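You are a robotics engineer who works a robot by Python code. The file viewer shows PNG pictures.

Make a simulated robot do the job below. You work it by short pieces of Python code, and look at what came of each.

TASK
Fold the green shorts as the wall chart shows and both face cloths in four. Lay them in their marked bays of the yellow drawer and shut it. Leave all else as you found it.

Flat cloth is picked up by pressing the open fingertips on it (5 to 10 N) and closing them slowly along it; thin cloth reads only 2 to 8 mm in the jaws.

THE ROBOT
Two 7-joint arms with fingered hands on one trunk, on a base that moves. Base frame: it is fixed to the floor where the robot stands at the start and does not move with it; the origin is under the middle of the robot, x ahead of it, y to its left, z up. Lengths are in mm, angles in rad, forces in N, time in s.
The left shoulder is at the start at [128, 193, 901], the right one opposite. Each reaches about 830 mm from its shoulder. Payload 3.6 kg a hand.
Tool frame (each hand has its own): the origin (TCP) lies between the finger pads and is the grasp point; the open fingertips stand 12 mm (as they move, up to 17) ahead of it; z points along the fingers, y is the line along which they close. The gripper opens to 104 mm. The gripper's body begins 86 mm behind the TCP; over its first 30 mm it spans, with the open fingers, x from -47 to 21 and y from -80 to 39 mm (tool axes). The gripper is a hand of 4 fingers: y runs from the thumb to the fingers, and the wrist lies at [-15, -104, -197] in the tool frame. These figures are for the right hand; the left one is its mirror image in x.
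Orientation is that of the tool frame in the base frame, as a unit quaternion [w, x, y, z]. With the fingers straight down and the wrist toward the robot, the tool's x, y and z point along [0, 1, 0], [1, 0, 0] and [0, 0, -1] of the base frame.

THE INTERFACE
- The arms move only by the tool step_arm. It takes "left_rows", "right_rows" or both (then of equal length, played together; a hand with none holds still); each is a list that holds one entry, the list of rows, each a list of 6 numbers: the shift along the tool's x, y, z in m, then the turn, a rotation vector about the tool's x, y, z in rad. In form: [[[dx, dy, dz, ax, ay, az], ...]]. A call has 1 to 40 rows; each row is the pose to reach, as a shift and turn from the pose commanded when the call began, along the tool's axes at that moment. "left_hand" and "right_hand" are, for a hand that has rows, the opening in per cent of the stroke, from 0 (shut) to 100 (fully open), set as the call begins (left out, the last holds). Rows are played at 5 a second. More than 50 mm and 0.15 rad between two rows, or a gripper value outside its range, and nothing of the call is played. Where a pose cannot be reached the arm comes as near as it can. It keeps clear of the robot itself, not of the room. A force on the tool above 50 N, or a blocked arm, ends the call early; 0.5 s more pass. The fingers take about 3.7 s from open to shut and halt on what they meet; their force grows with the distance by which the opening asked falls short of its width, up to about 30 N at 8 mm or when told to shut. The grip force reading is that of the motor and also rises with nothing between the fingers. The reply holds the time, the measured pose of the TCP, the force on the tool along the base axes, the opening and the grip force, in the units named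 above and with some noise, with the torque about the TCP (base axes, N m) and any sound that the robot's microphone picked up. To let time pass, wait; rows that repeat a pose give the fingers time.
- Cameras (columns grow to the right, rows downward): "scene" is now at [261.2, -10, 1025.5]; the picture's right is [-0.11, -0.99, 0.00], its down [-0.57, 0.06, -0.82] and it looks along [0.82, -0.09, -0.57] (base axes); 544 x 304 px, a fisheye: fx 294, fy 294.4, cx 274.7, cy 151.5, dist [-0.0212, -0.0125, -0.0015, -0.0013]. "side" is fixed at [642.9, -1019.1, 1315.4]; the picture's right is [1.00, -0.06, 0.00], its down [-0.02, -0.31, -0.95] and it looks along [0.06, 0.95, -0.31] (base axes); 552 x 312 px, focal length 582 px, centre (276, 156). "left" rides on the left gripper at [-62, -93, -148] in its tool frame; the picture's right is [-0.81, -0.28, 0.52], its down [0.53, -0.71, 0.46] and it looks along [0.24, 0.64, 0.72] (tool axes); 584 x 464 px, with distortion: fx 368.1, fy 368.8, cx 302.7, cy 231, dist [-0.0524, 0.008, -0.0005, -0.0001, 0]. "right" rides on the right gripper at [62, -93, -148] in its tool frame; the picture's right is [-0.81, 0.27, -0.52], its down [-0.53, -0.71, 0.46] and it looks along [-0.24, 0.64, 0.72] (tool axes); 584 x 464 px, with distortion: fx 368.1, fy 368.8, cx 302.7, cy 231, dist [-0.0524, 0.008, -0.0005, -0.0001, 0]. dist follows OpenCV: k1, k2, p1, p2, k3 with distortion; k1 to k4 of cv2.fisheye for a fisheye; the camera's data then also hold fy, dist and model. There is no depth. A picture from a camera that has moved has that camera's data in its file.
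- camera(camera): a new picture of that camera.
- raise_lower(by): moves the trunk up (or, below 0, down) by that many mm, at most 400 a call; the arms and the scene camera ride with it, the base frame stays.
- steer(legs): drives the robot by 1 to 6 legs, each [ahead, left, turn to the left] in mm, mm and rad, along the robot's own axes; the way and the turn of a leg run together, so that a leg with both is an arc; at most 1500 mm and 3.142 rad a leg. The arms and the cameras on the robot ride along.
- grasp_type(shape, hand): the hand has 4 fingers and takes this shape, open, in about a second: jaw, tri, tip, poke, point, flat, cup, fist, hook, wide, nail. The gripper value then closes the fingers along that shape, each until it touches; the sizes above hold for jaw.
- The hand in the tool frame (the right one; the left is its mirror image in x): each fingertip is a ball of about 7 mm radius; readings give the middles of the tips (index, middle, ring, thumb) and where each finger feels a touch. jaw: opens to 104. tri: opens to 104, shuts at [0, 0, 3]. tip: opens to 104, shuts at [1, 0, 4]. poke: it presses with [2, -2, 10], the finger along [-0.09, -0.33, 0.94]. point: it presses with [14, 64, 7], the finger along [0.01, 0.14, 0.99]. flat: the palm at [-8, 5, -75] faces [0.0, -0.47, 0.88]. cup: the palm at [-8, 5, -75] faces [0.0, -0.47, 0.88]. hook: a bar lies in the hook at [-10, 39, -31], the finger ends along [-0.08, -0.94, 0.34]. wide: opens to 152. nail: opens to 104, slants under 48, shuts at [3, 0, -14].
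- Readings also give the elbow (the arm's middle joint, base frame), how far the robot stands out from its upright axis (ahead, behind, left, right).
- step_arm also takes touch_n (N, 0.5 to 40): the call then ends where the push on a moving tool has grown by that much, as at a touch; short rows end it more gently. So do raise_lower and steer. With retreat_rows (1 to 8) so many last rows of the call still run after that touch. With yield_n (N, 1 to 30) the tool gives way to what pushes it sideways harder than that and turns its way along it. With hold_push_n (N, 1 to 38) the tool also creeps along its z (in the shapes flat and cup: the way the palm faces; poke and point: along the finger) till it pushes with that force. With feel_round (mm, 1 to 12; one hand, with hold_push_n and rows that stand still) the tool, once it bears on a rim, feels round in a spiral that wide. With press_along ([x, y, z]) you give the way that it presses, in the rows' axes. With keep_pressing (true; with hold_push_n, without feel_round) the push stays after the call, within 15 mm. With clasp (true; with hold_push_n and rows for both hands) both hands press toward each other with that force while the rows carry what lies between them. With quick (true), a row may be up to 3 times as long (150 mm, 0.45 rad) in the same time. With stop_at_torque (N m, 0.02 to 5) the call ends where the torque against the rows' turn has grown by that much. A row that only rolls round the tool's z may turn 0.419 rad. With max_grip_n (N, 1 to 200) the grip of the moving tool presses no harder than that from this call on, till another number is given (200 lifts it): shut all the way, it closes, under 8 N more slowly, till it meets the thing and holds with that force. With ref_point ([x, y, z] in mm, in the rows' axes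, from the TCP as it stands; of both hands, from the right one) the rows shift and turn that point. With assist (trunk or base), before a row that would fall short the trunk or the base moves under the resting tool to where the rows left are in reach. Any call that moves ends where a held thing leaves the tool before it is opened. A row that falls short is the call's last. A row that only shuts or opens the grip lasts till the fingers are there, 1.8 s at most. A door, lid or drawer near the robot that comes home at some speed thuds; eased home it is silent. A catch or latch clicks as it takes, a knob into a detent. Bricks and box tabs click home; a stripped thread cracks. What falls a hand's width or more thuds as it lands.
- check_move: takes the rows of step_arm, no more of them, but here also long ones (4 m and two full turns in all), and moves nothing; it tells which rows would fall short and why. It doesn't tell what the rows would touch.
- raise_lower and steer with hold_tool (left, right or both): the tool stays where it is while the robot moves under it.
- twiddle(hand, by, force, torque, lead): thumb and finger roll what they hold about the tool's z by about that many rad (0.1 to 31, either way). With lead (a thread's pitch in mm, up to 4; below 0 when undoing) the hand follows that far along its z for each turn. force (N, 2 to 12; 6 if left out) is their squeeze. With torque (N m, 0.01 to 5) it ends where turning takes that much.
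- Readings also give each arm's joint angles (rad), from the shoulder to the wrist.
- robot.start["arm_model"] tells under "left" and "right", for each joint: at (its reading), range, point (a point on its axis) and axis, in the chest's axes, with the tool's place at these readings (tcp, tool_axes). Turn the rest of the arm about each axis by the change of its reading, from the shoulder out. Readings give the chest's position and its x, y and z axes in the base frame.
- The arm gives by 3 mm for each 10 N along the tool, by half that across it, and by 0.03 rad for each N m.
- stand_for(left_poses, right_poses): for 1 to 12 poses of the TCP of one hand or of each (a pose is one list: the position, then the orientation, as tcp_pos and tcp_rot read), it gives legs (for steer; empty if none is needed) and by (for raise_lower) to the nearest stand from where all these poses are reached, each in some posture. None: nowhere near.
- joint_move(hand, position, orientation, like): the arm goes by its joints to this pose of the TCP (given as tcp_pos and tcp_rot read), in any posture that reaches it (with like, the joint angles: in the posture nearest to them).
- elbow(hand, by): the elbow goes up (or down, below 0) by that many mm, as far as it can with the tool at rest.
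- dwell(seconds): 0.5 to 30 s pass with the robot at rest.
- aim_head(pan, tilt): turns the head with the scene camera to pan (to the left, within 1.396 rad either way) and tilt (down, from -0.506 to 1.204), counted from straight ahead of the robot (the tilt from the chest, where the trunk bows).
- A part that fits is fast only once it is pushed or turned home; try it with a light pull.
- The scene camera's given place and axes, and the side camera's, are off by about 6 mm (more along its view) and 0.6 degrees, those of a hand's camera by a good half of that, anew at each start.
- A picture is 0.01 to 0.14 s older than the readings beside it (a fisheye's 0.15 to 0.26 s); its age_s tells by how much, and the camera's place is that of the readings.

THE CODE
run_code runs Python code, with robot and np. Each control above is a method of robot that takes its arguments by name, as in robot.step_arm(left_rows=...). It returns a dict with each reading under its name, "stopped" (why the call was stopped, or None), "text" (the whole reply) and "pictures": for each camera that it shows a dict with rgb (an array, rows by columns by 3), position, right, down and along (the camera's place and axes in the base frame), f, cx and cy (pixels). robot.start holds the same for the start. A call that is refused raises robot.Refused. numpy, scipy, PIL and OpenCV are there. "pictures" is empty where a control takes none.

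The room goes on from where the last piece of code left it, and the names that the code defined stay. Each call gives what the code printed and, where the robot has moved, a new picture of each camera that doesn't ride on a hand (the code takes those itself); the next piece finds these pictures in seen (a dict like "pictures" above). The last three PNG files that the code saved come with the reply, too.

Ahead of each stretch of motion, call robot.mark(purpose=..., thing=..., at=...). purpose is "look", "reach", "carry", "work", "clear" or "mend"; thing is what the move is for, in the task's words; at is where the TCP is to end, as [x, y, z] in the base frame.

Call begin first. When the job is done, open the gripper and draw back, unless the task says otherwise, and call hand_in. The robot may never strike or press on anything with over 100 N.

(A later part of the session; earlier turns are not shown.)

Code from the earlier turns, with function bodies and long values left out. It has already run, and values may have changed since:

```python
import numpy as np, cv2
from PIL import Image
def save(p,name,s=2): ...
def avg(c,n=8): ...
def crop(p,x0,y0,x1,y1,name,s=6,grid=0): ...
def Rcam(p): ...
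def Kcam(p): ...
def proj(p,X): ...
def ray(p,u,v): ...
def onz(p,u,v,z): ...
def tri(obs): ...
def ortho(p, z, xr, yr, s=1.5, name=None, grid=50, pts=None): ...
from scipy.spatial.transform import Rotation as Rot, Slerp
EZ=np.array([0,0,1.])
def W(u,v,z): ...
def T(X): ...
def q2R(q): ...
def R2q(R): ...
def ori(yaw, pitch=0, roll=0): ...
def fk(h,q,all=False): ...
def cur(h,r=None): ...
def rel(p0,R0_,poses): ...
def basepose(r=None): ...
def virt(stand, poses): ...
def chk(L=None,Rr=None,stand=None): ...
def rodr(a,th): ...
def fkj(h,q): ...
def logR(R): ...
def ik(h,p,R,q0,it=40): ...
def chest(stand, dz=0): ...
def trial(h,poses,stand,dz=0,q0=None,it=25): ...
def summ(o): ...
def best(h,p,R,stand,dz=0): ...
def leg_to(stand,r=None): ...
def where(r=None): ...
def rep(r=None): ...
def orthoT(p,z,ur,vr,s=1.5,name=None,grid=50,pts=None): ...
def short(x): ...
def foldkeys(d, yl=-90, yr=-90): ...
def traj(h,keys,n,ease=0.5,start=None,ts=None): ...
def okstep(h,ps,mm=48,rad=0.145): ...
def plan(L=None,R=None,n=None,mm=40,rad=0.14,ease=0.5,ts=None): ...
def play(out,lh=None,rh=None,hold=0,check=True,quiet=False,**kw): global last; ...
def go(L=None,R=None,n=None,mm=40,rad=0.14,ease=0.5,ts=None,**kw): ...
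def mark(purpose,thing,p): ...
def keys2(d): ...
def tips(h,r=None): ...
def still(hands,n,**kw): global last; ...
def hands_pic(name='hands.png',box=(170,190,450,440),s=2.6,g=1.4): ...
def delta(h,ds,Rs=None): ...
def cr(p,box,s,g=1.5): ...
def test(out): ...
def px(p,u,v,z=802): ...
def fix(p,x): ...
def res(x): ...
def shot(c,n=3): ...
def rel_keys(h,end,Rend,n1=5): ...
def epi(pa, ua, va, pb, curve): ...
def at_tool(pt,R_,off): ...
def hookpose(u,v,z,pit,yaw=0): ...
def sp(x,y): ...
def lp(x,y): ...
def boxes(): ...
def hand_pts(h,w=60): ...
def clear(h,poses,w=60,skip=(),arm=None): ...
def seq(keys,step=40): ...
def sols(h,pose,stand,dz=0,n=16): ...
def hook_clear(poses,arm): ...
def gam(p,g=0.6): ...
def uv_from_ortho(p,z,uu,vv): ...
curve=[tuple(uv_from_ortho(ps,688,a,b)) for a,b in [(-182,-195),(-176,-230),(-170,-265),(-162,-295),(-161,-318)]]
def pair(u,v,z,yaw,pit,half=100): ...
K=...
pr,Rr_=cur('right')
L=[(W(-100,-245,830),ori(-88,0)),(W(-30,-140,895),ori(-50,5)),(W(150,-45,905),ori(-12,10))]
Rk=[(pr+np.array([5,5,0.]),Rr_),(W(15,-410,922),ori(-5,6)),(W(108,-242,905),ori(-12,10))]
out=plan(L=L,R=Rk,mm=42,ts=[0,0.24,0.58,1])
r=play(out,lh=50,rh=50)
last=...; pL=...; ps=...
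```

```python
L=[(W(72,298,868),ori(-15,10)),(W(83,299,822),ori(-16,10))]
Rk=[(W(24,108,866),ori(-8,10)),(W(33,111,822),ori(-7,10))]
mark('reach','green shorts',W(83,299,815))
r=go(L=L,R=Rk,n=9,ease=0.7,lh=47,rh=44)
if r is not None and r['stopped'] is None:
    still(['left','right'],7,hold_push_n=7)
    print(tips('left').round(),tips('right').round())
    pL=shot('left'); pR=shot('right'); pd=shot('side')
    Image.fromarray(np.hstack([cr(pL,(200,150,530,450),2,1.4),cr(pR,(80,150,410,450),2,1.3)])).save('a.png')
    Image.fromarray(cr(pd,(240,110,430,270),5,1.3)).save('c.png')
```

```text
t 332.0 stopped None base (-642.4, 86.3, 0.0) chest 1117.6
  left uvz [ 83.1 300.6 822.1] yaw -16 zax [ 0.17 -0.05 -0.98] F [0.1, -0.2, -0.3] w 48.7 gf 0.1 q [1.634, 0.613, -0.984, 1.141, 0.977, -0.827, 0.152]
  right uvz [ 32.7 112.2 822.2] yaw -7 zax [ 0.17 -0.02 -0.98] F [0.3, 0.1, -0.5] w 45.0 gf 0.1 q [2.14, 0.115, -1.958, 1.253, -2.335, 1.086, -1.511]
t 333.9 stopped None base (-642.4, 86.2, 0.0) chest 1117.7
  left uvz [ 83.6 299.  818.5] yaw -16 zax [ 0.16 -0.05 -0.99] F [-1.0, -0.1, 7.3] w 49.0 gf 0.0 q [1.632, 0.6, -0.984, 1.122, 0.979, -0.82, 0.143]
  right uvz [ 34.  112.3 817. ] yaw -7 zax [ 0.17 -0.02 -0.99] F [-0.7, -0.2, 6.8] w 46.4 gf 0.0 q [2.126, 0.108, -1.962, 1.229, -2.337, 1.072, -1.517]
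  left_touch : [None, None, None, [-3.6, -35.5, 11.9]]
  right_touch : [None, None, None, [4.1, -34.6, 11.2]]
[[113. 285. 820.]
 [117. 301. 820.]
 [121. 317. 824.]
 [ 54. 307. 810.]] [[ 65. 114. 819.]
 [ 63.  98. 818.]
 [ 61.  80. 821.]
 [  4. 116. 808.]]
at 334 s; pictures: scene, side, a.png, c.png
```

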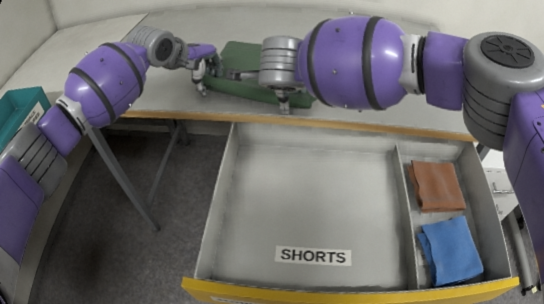

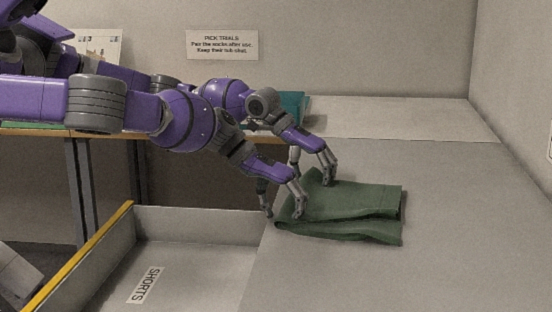

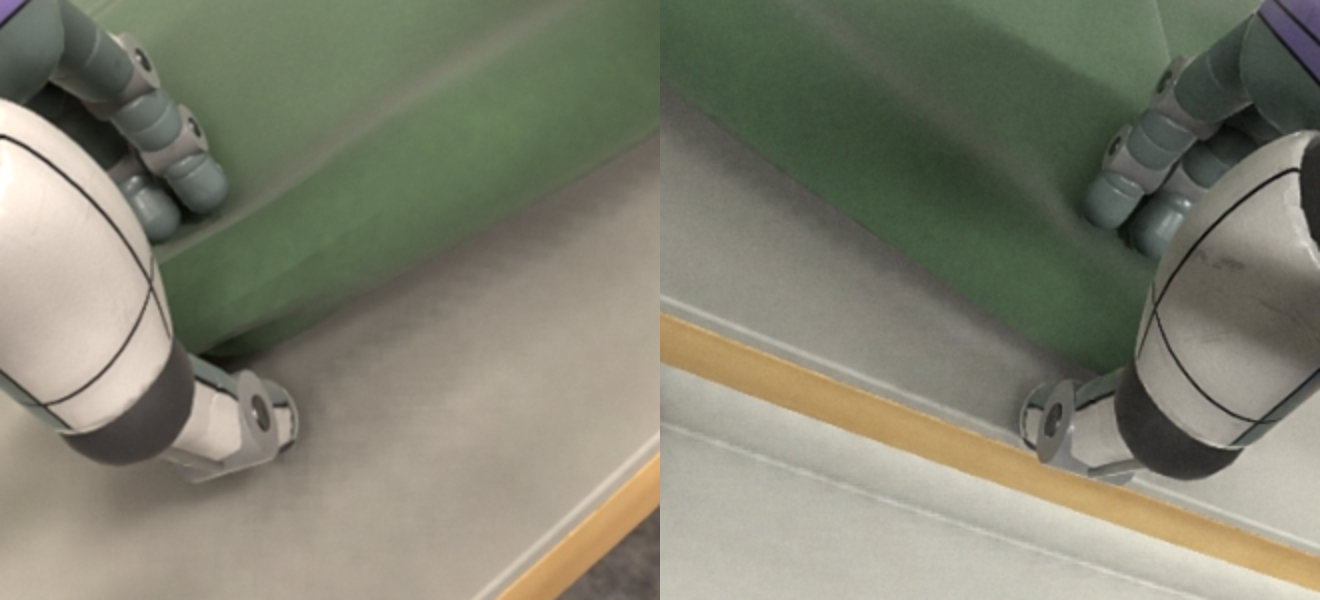

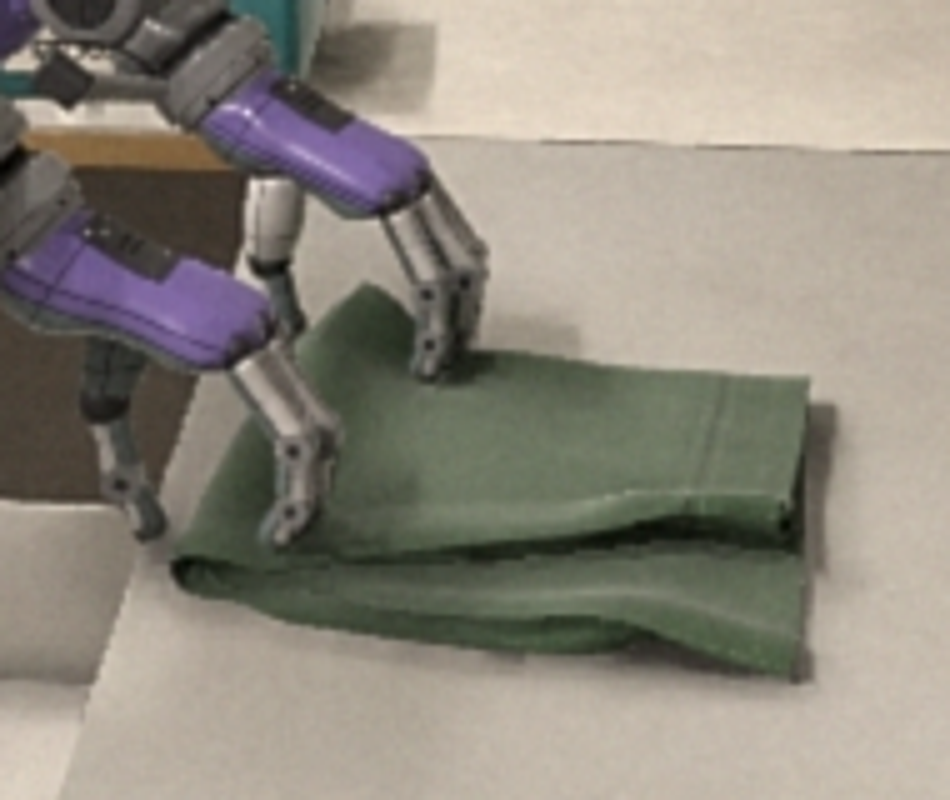

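```python
def tilt_rows(h,a,n):
    th=np.array(last[h+'_fingertips'][3],float); rows=[]
    for i in range(n):
        rv=np.array([np.radians(a)*min(1,(i+1)/2),0,0]); d=th-Rot.from_rotvec(rv).as_matrix()@th
        rows.append([*(d/1000),*rv])
    return [[list(map(float,x)) for x in rows]]
a=tilt_rows('left',4,4); print(np.round(a[0][-1],4))
mark('work','green shorts',cur('left')[0])
last=robot.step_arm(left_rows=tilt_rows('left',4,4),right_rows=tilt_rows('right',4,4),hold_push_n=7); rep()
print(tips('left').round(),tips('right').round())
still(['left','right'],11,hold_push_n=7,left_hand=0,right_hand=0,max_grip_n=12)
print(tips('left').round(),tips('right').round())
pL=shot('left'); pR=shot('right'); pd=shot('side')
Image.fromarray(np.hstack([cr(pL,(200,150,530,450),2,1.4),cr(pR,(80,150,410,450),2,1.3)])).save('a.png')
Image.fromarray(cr(pd,(240,110,430,270),5,1.3)).save('c.png')
```

```text
[0.   0.   0.   0.07 0.   0.  ]
t 335.2 stopped None base (-642.4, 86.3, 0.0) chest 1117.7
  left uvz [ 84.6 298.8 816. ] yaw -16 zax [ 0.11 -0.03 -0.99] F [-1.0, 0.5, 7.3] w 48.8 gf 0.0 q [1.665, 0.564, -0.995, 1.054, 1.005, -0.874, 0.108]
  right uvz [ 35.  111.9 815.7] yaw -7 zax [ 0.11 -0.01 -0.99] F [0.3, 0.1, 6.3] w 44.5 gf 0.1 q [2.122, 0.101, -1.939, 1.175, -2.25, 1.052, -1.604]
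  left_touch : [None, None, None, [-4.7, -36.6, 12.2]]
  right_touch : [None, None, None, [4.7, -34.8, 12.3]]
[[113. 284. 816.]
 [118. 301. 816.]
 [122. 316. 820.]
 [ 54. 308. 809.]] [[ 66. 114. 816.]
 [ 63.  97. 814.]
 [ 62.  80. 818.]
 [  5. 116. 809.]]
t 339.5 stopped None base (-642.4, 86.3, 0.0) chest 1117.6
  left uvz [ 85.4 297.5 818.8] yaw -16 zax [ 0.11 -0.03 -0.99] F [0.8, -2.8, 7.6] w 3.1 gf 12.1 q [1.67, 0.562, -0.993, 1.056, 1.007, -0.878, 0.106]
  right uvz [ 35.6 111.8 817.7] yaw -7 zax [ 0.11 -0.01 -0.99] F [2.5, 0.2, 7.7] w 10.7 gf 11.4 q [2.126, 0.101, -1.937, 1.175, -2.25, 1.054, -1.607]
[[ 94. 289. 815.]
 [ 99. 305. 816.]
 [ 97. 323. 818.]
 [ 75. 299. 814.]] [[ 54. 116. 816.]
 [ 52.  99. 816.]
 [ 43.  84. 819.]
 [ 32. 112. 815.]]
at 340 s; pictures: scene, side, a.png, c.png
```

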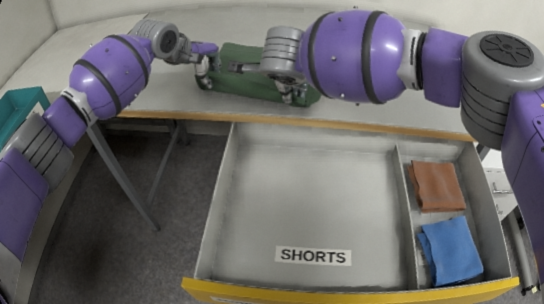

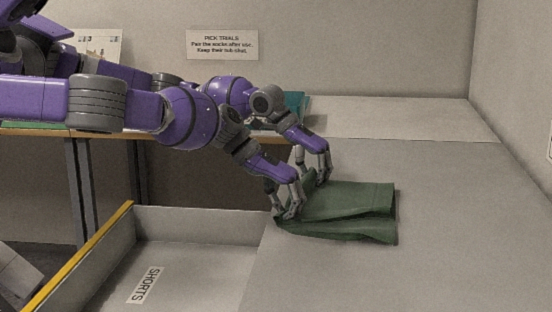

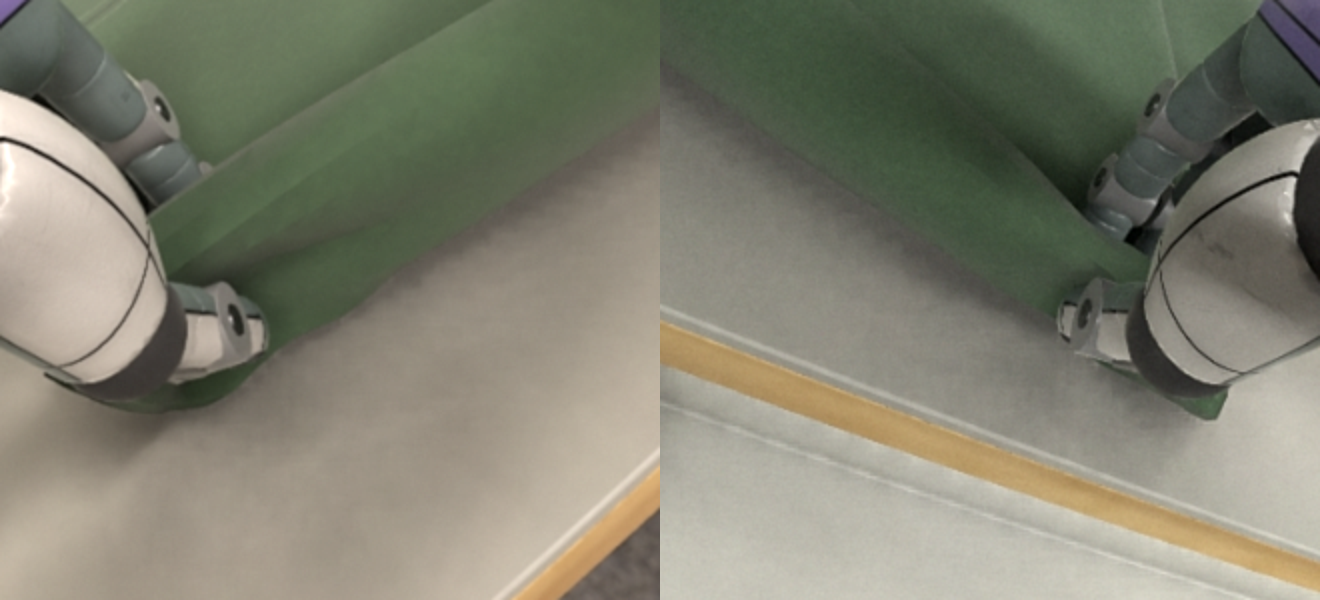

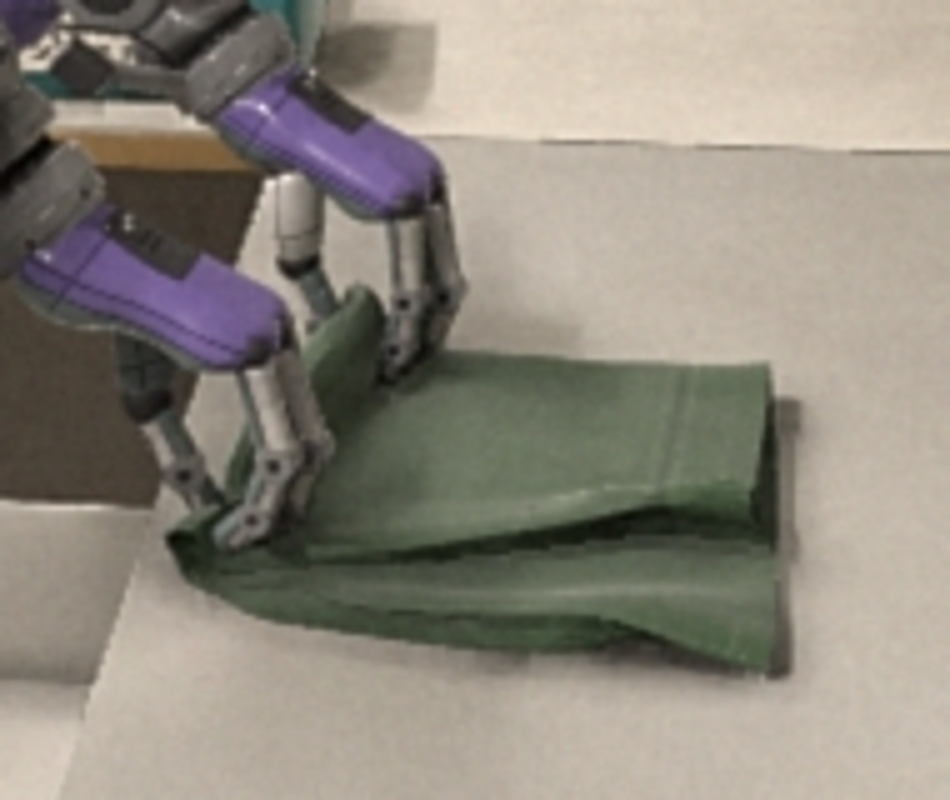

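```python
pl,Rl=cur('left'); pr,Rr_=cur('right')
mark('carry','green shorts',W(-240,139,700))
L=[(pl+25*EZ,Rl),(W(76,296,905),ori(-13,8))]; Rk=[(pr+25*EZ,Rr_),(W(36,108,912),ori(-8,8))]
r=go(L=L,R=Rk,n=8,ease=0.6,ts=[0,0.28,1])
print(tips('left').round(),tips('right').round())
pL=shot('left'); pR=shot('right'); pd=shot('side')
Image.fromarray(np.hstack([cr(pL,(150,100,584,464),1.5,1.5),cr(pR,(0,100,434,464),1.5,1.4)])).save('a.png')
Image.fromarray(cr(pd,(240,110,430,270),5,1.4)).save('c.png')
```

```text
t 341.8 stopped None base (-642.4, 86.3, 0.0) chest 1117.5
  left uvz [ 76.2 297.8 899.2] yaw -13 zax [ 0.13 -0.03 -0.99] F [-0.2, -1.0, -1.1] w 3.0 gf 11.9 q [1.754, 0.627, -0.955, 1.239, 0.956, -1.063, 0.26]
  right uvz [ 36.4 108.  907.8] yaw -8 zax [ 0.13 -0.02 -0.99] F [0.7, 0.5, -1.4] w 9.6 gf 12.1 q [2.279, 0.147, -1.864, 1.265, -2.136, 1.173, -1.677]
[[ 86. 290. 896.]
 [ 88. 306. 897.]
 [ 88. 324. 900.]
 [ 68. 299. 894.]] [[ 53. 112. 906.]
 [ 49.  95. 906.]
 [ 41.  80. 909.]
 [ 34. 110. 906.]]
at 342 s; pictures: scene, side, a.png, c.png
```

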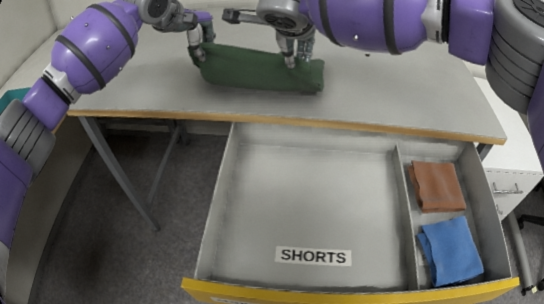

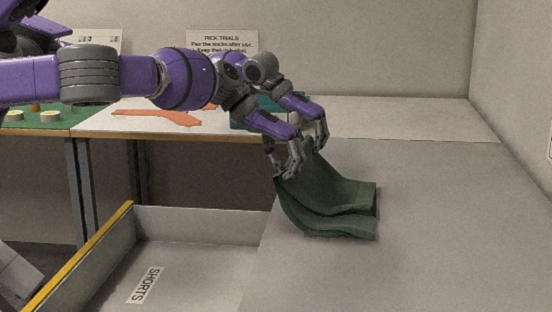

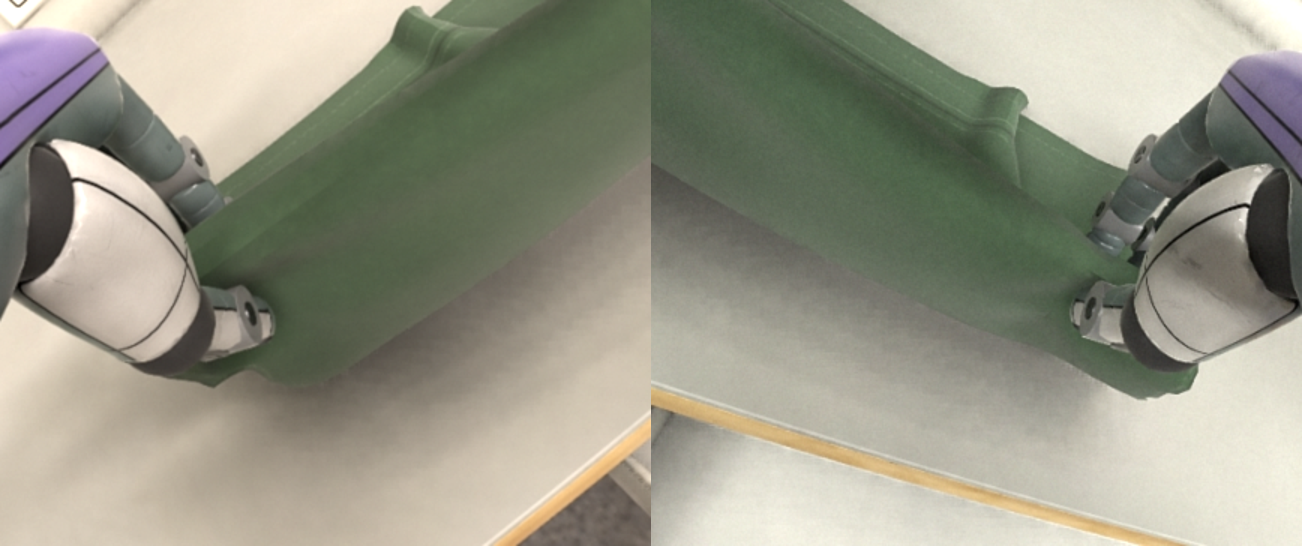

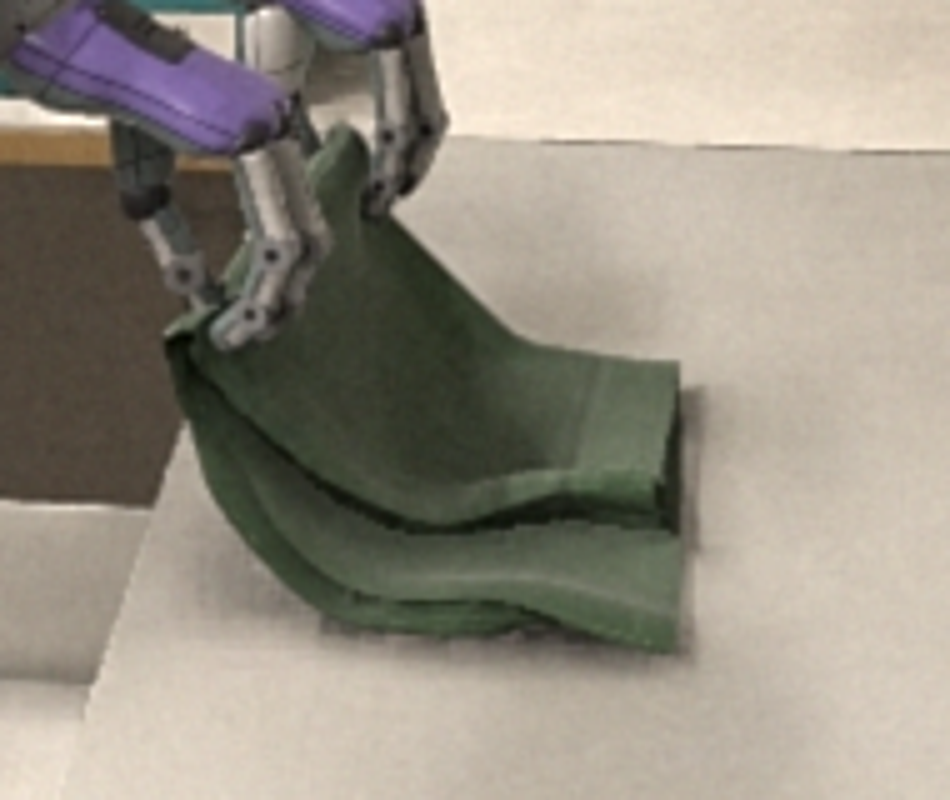

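```python
L=[(W(68,292,982),ori(-10,10)),(W(45,268,1040),ori(-7,12)),(W(-32,182,1038),ori(-4,10)),(W(-50,150,985),ori(-3,6))]
Rk=[(W(40,102,995),ori(-6,10)),(W(28,77,1056),ori(-3,12)),(W(-43,-10,1054),ori(0,10)),(W(-58,-42,1001),ori(1,6))]
out=plan(L=L,R=Rk,n=24,ease=0.7,ts=[0,0.24,0.46,0.8,1]); print(test(out))
for h in out:
    o=trial(h,out[h],where()); print(h,summ(o))
r=play(out)
print(tips('left').round(),tips('right').round())
pL=shot('left'); pR=shot('right'); pd=shot('side'); ps=shot('scene')
Image.fromarray(np.hstack([cr(pL,(150,100,584,464),1.5,1.5),cr(pR,(0,100,434,464),1.5,1.4)])).save('a.png')
Image.fromarray(cr(gam(pd,0.8),(150,60,350,312),4,1.1)).save('c.png'); Image.fromarray(cr(gam(ps,0.7),(150,0,450,200),4,1.0)).save('b.png')
```

```text
OK
left 0.93 0.92 0.91 0.89 0.87 0.84 0.82 0.80 0.76 0.73 0.70 0.68 0.65 0.61 0.58 0.56 0.54 0.54 0.54 0.55 0.56 0.57 0.57 0.58
right 0.56 0.57 0.57 0.58 0.59 0.59 0.60 0.59 0.57 0.55 0.54 0.54 0.55 0.55 0.55 0.56 0.57 0.57 0.59 0.60 0.60 0.59 0.58 0.58
t 347.3 stopped None base (-642.4, 86.3, 0.0) chest 1116.7
  left uvz [-49.9 149.9 985.1] yaw -3 zax [ 0.11 -0.01 -0.99] F [0.3, -0.2, -1.3] w 3.0 gf 12.1 q [1.881, 0.51, -1.037, 1.843, 0.759, -1.658, 1.002]
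  right uvz [ -58.3  -41.4 1000.9] yaw 1 zax [ 0.11 -0.   -0.99] F [0.3, 0.3, -1.7] w 9.3 gf 12.0 q [2.515, 0.777, -1.789, 1.925, -2.009, 1.223, -1.897]
[[-40. 144. 982.]
 [-40. 160. 983.]
 [-43. 178. 985.]
 [-59. 151. 981.]] [[ -42.  -35.  999.]
 [ -44.  -52.  999.]
 [ -50.  -68. 1002.]
 [ -61.  -40.  999.]]
at 348 s; pictures: scene, side, a.png, c.png, b.png
```

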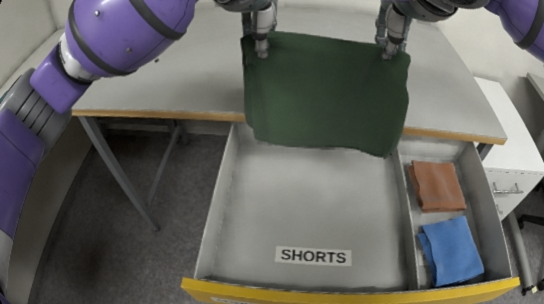

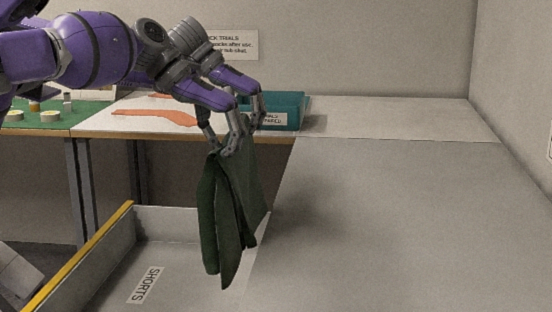

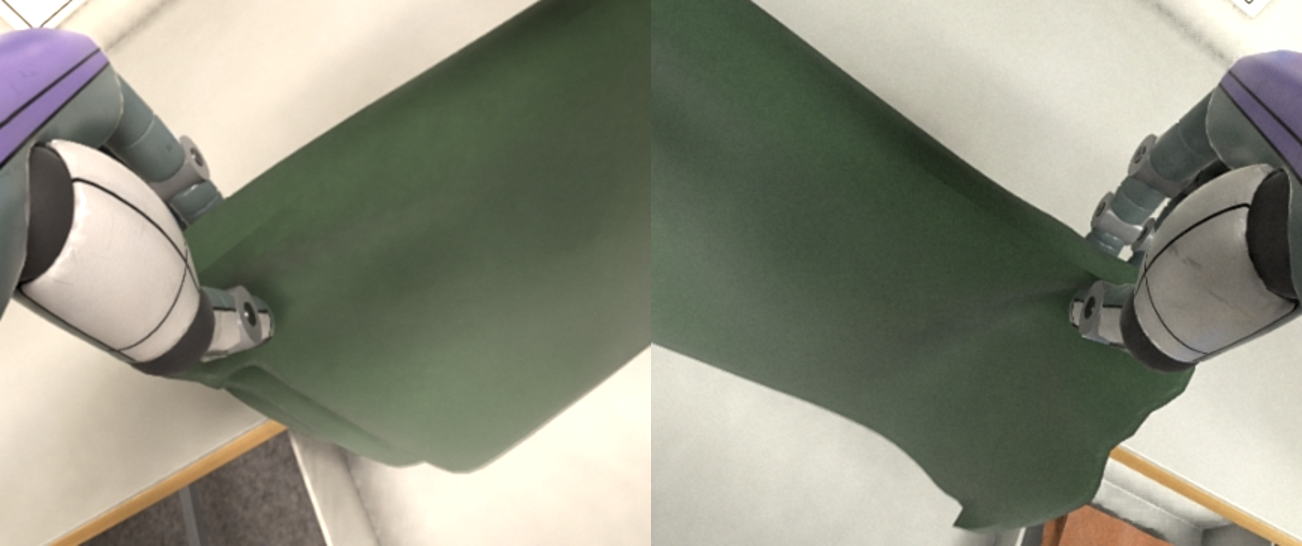

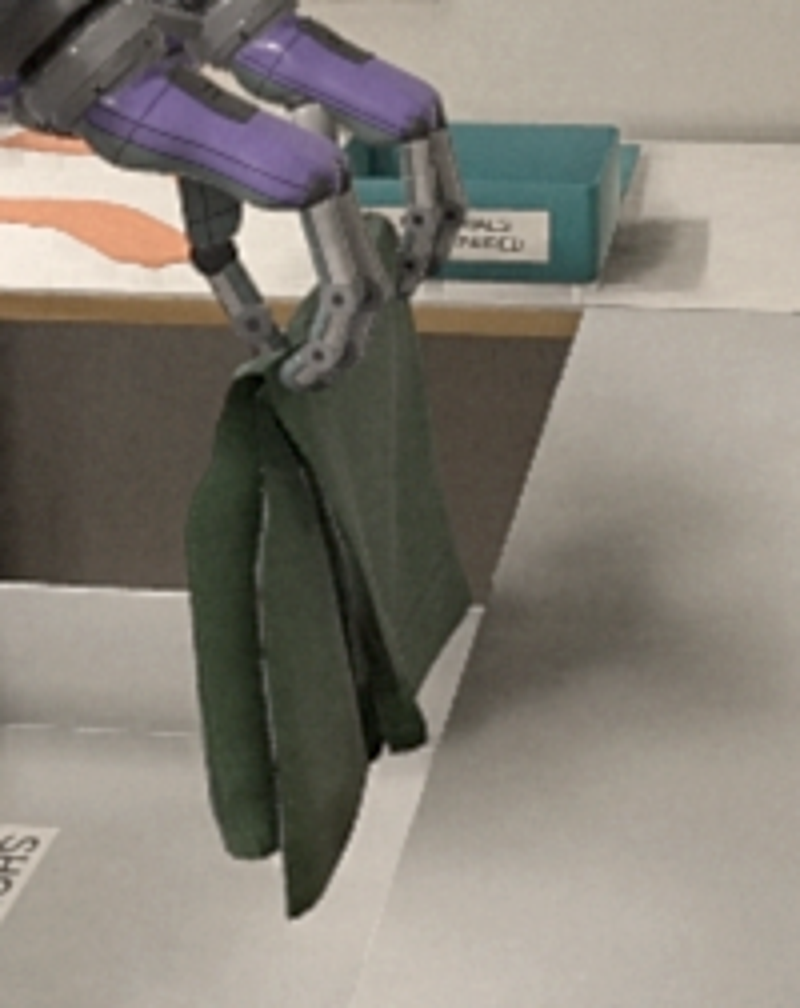

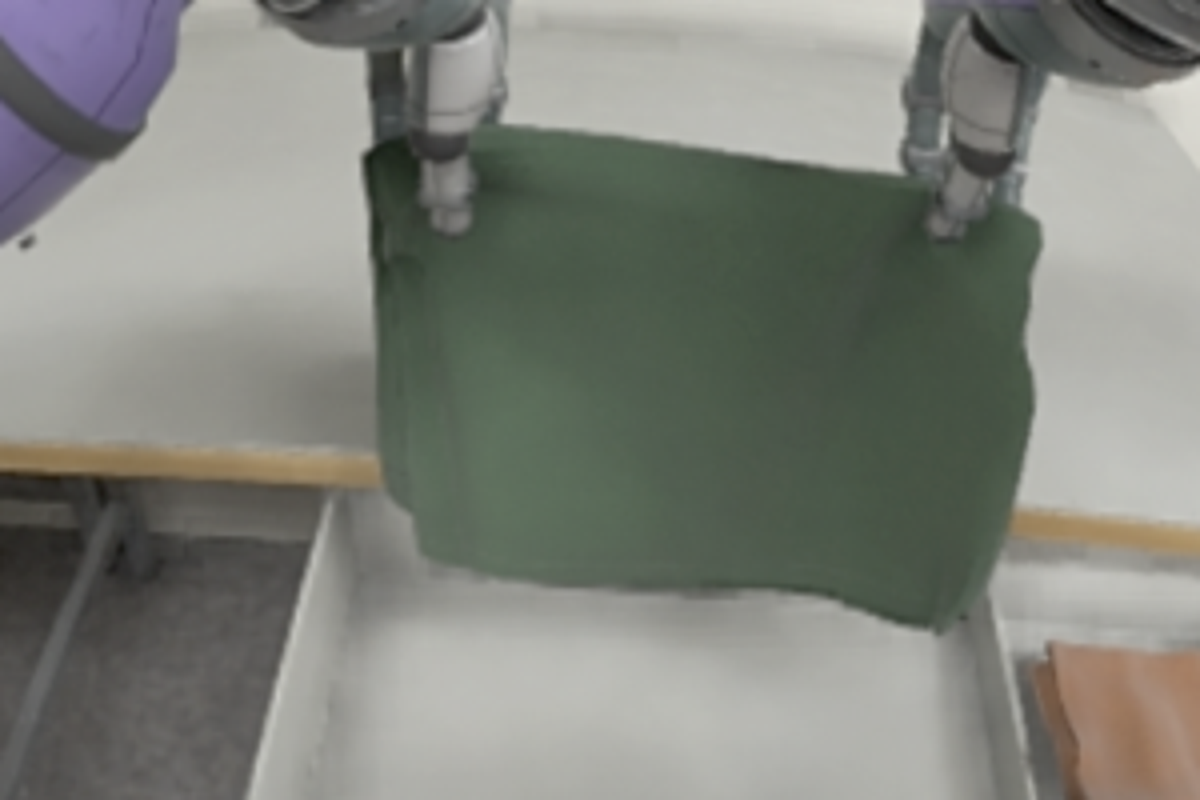

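```python
pR=shot('right',8); pd=shot('side',8); ps=shot('scene',8); pL=shot('left',6)
Image.fromarray(cr(gam(pR,0.5),(120,300,380,464),4.5,1.0)).save('a.png')
Image.fromarray(cr(gam(ps,0.45),(340,90,430,175),10,1.0)).save('b.png')
Image.fromarray(cr(gam(pd,0.45),(185,190,285,300),9,1.0)).save('c.png')
```

```text
at 348 s; pictures: a.png, b.png, c.png
```

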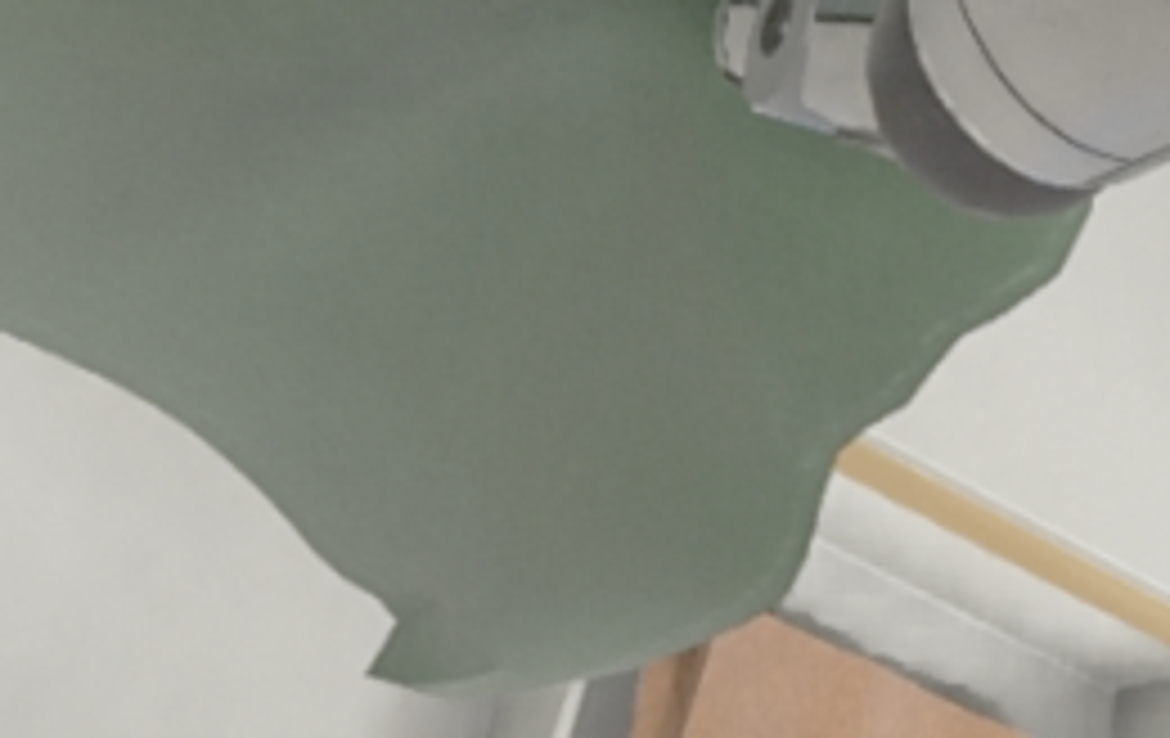

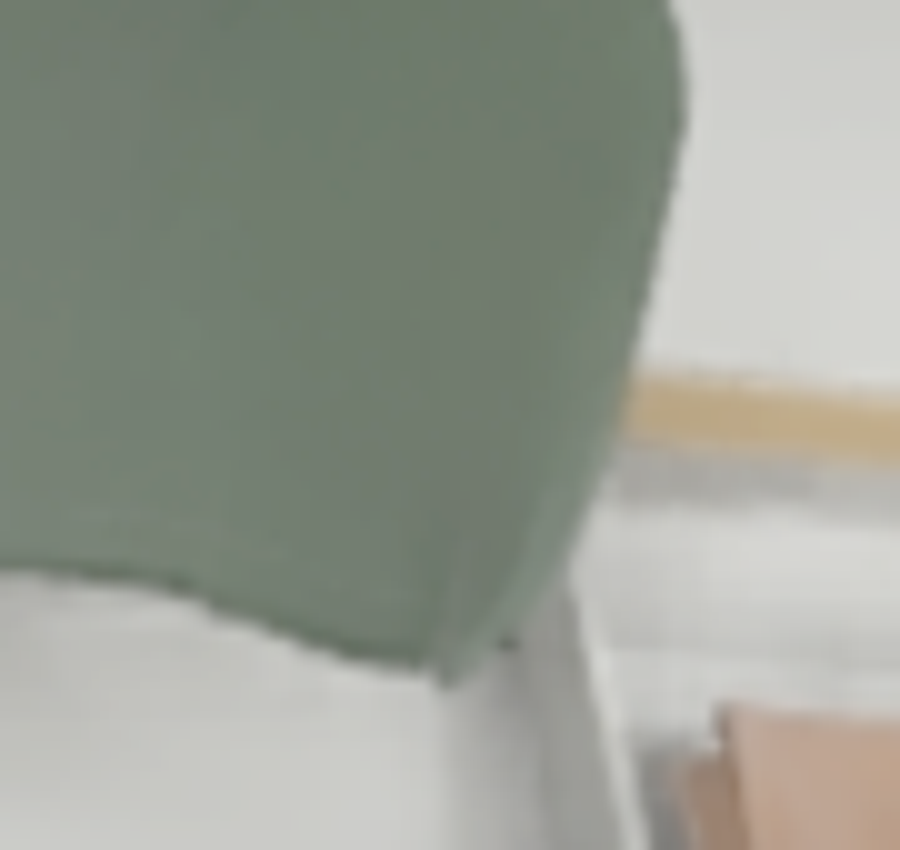

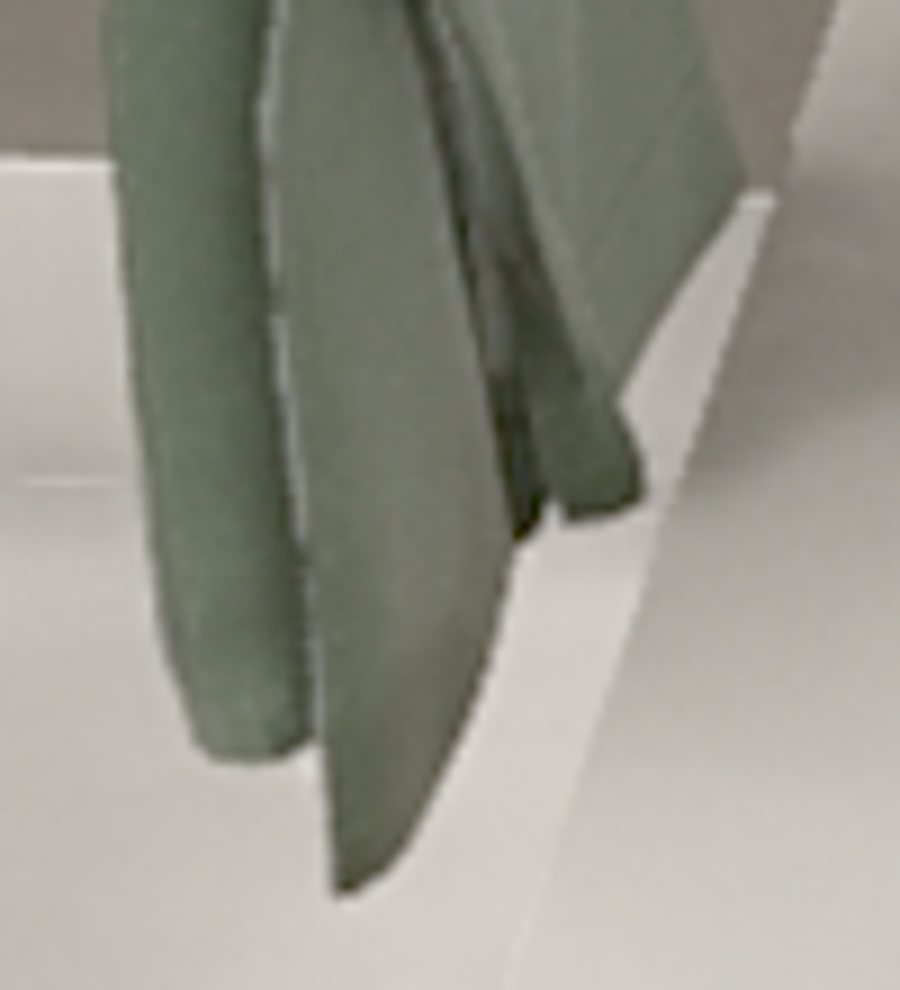

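```python
def show(nm,obs):
    X,e=tri(obs); print(nm,T(X),e)
show('low leg corner',[(pR,120+368/4.5,300+675/4.5),(ps,340+445/10,90+688/10),(pd,185+198/9,190+745/9)])
show('low leg corner R+S',[(pR,120+368/4.5,300+675/4.5),(ps,340+445/10,90+688/10)])
show('top leg corner',[(ps,340+512/10,90+648/10),(pd,185+338/9,190+895/9)])
hemS=[(150+420/4,555/4),(150+480/4,575/4),(150+600/4,587/4),(150+780/4,590/4),(150+850/4,605/4),(150+925/4,630/4)]
for a in [(0,243.3+100),(50,357),(100,377),(145,390),(190,420),(205,433)]:
    print('hem',a,epi(pR,a[0],a[1],ps,hemS))
edgeS=[(340+445/10,90+688/10),(340+570/10,90+560/10),(340+640/10,90+350/10),(340+685/10,90+100/10),(340+665/10,90)]
for a in [(480,695),(640,662),(770,610),(815,520),(835,455)]:
    print('edge',a,epi(pR,120+a[0]/4.5,300+a[1]/4.5,ps,edgeS))
print('left low',T(onz(ps,150+420/4,555/4,765)))
print('wb left',epi(pd,185+745/9,190+195/9,ps,[(150+378/4,400/4),(150+385/4,485/4),(150+410/4,510/4)]))
```

```text
low leg corner [-83.4 -89.3 779.6] [2.2, 2.1, 0.7]
low leg corner R+S [-86.1 -87.5 784.4] [1.7, 1.7]
top leg corner [ -50.8 -115.8  761.2] [2.4, 2.4]
hem (0, 343.3) (array([-84.2,  95.5, 800.3]), np.float64(0.4))
hem (50, 357) (array([-74.7,  62. , 791.9]), np.float64(0.6))
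hem (100, 377) (array([-70.5,  20.9, 789.6]), np.float64(0.0))
hem (145, 390) (array([-61. , -17.9, 779.9]), np.float64(0.3))
hem (190, 420) (array([-63.8, -69.1, 769.1]), np.float64(0.3))
hem (205, 433) (array([-67.6, -88. , 766.7]), np.float64(0.2))
edge (480, 695) (array([-88.2, -98.1, 814.5]), np.float64(0.2))
edge (640, 662) (array([-89.9, -98.8, 876.7]), np.float64(0.1))
edge (770, 610) (array([-94.9, -88. , 934.8]), np.float64(0.2))
edge (815, 520) (array([-78.5, -95.5, 927.3]), np.float64(0.1))
edge (835, 455) (array([ -63.4, -102.6,  915.9]), np.float64(0.1))
left low [-39.3 177.3 765. ]
wb left (array([  57.7, -282.5,  992.2]), np.float64(237.0))
at 348 s; pictures: none, as the robot has not moved
```

```python
def onv(p,a,b,v):
    d=ray(p,a,b); o=np.asarray(p['position'],float); t0=T(o); t1=T(o+d*1000); s=(v-t0[1])/(t1[1]-t0[1]); return (t0+(t1-t0)*s).round()
for v in (150,170): print('wb left',onv(pd,267.8,211.7,v))
for v in (-30,-10): print('wb right',onv(pd,256.5,245.5,v),onv(pd,248,248,v))
print('table edge',onv(pd,271,212,170),onv(pd,262,240,0))
def lay(keys):
    L=[(W(u+du,v+96,z-dz),ori(-3+yw,pit)) for u,v,z,pit,du,dz,yw in keys]
    Rk=[(W(u,v-96,z),ori(1+yw,pit)) for u,v,z,pit,du,dz,yw in keys]
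    return L,Rk
keys=[(-50,34,950,4,6,14,0),(-58,32,905,2,7,12,0),(-105,45,850,0,10,8,0),(-170,58,785,-3,14,4,0),(-228,64,725,-4,17,1,0),(-258,64,694,-4,19,0,0)]
L,Rk=lay(keys)
out=plan(L=L,R=Rk,n=24,ease=0.6); print(test(out))
for h in out:
    o=trial(h,out[h],where()); print(h,summ(o),clear(h,out[h],45,arm=o))
print([T(p_).round().tolist() for p_,_ in out['right']])
```

```text
wb left [ -4. 150. 800.]
wb left [ -7. 170. 791.]
wb right [ -0. -30. 809.] [-17. -30. 803.]
wb right [ -4. -10. 799.] [-20. -10. 793.]
table edge [  0. 170. 791.] [  5.   0. 806.]
OK
left 0.45 0.49 0.53 0.56 0.59 0.61 0.63 0.64 0.65 0.61 0.56 0.52 0.48 0.45 0.42 0.39 0.37 0.35 0.34 0.33 0.33 0.32 0.32 0.32 {'front': (34, 23, 3), 'wallL': (41, 19, 18), 'floor': (12, 23, 11)}
right 0.58 0.58 0.59 0.60 0.60 0.60 0.59 0.58 0.54 0.49 0.44 0.41 0.37 0.34 0.31 0.29 0.26 0.21 0.16 0.12 0.07 0.03 0.00    X {'front': (16, 23, 3), 'floor': (12, 23, 11)}
[[-56.0, -46.0, 994.0], [-54.0, -50.0, 986.0], [-52.0, -56.0, 975.0], [-50.0, -60.0, 963.0], [-50.0, -62.0, 948.0], [-52.0, -63.0, 931.0], [-56.0, -64.0, 913.0], [-62.0, -64.0, 896.0], [-74.0, -61.0, 880.0], [-89.0, -56.0, 865.0], [-105.0, -51.0, 850.0], [-120.0, -48.0, 834.0], [-136.0, -44.0, 819.0], [-151.0, -41.0, 804.0], [-166.0, -39.0, 789.0], [-180.0, -36.0, 774.0], [-194.0, -35.0, 760.0], [-207.0, -33.0, 747.0], [-218.0, -32.0, 735.0], [-229.0, -32.0, 724.0], [-238.0, -32.0, 715.0], [-246.0, -32.0, 706.0], [-253.0, -32.0, 700.0], [-258.0, -32.0, 694.0]]
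at 348 s; pictures: scene, side
```

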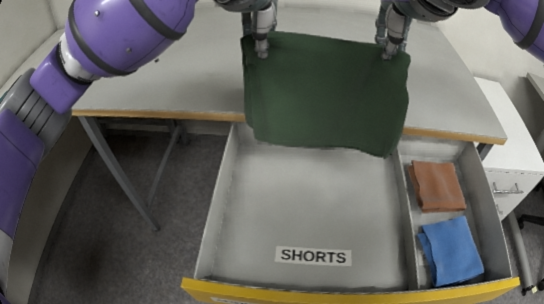

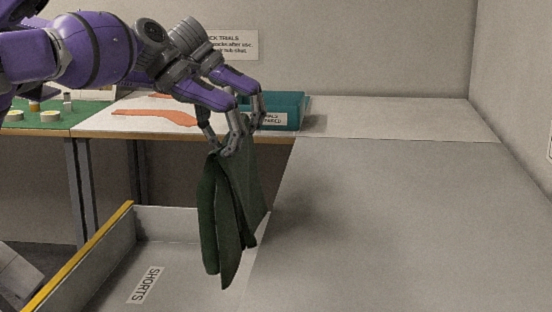

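```python
def lay(keys):
    L=[];Rk=[]
    for u,v,z,pit,du,dz in keys:
        hv=np.sqrt(192.5**2-du**2-dz**2)/2
        L.append((W(u+du,v+hv,z-dz),ori(-3,pit))); Rk.append((W(u,v-hv,z),ori(1,pit)))
    return L,Rk
K1=[(-73,54,980,5,6,19),(-64,54,940,4,3,25),(-38,54,910,4,2,27)]
K2=[(-72,58,891,2,4,26),(-110,62,874,0,7,22),(-150,65,848,-3,10,17)]
K3=[(-203,66,798,-7,14,10),(-243,66,748,-10,17,4),(-266,66,698,-12,18,0)]
L,Rk=lay(K1+K2+K3); out=plan(L=L,R=Rk,n=36,ease=0); print(test(out))
for h in out:
    o=trial(h,out[h],where()); print(h,summ(o),clear(h,out[h],45,arm=o))
if test(out)=='OK':
    mark('carry','green shorts',W(-248,162,698))
    L,Rk=lay(K1); r=go(L=L,R=Rk,n=11,ease=0.7)
    pd=shot('side',4); ps=shot('scene',4)
    Image.fromarray(cr(gam(pd,0.7),(120,110,330,312),4.5,1.1)).save('c.png'); Image.fromarray(cr(gam(ps,0.7),(170,30,470,270),4,1.0)).save('b.png')
```

```text
OK
left 0.44 0.48 0.52 0.55 0.58 0.60 0.62 0.65 0.68 0.70 0.70 0.69 0.64 0.60 0.57 0.53 0.50 0.47 0.45 0.42 0.40 0.38 0.36 0.35 0.34 0.32 0.31 0.31 0.30 0.30 0.29 0.30 0.30 0.31 0.33 0.34 {'front': (41, 35, 3), 'wallL': (40, 35, 18), 'floor': (12, 35, 11)}
right 0.53 0.51 0.51 0.52 0.54 0.55 0.59 0.64 0.64 0.64 0.60 0.55 0.52 0.48 0.45 0.41 0.39 0.36 0.34 0.31 0.29 0.27 0.26 0.24 0.23 0.22 0.21 0.20 0.19 0.19 0.19 0.20 0.21 0.22 0.23 0.20 {'front': (24, 35, 3), 'floor': (12, 35, 11)}
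t 350.5 stopped None base (-642.4, 86.3, 0.0) chest 1118.0
  left uvz [-36.2 149.1 883.9] yaw -3 zax [ 0.06 -0.01 -1.  ] F [0.3, -0.9, -1.2] w 3.0 gf 12.5 q [1.714, 0.513, -1.124, 1.761, 0.637, -1.477, 1.007]
  right uvz [-38.3 -41.5 908.8] yaw 1 zax [ 0.07 -0.   -1.  ] F [0.1, 0.2, -1.7] w 9.3 gf 12.1 q [2.346, 0.73, -1.876, 1.836, -2.155, 1.087, -1.847]
at 351 s; pictures: scene, side, c.png, b.png
```

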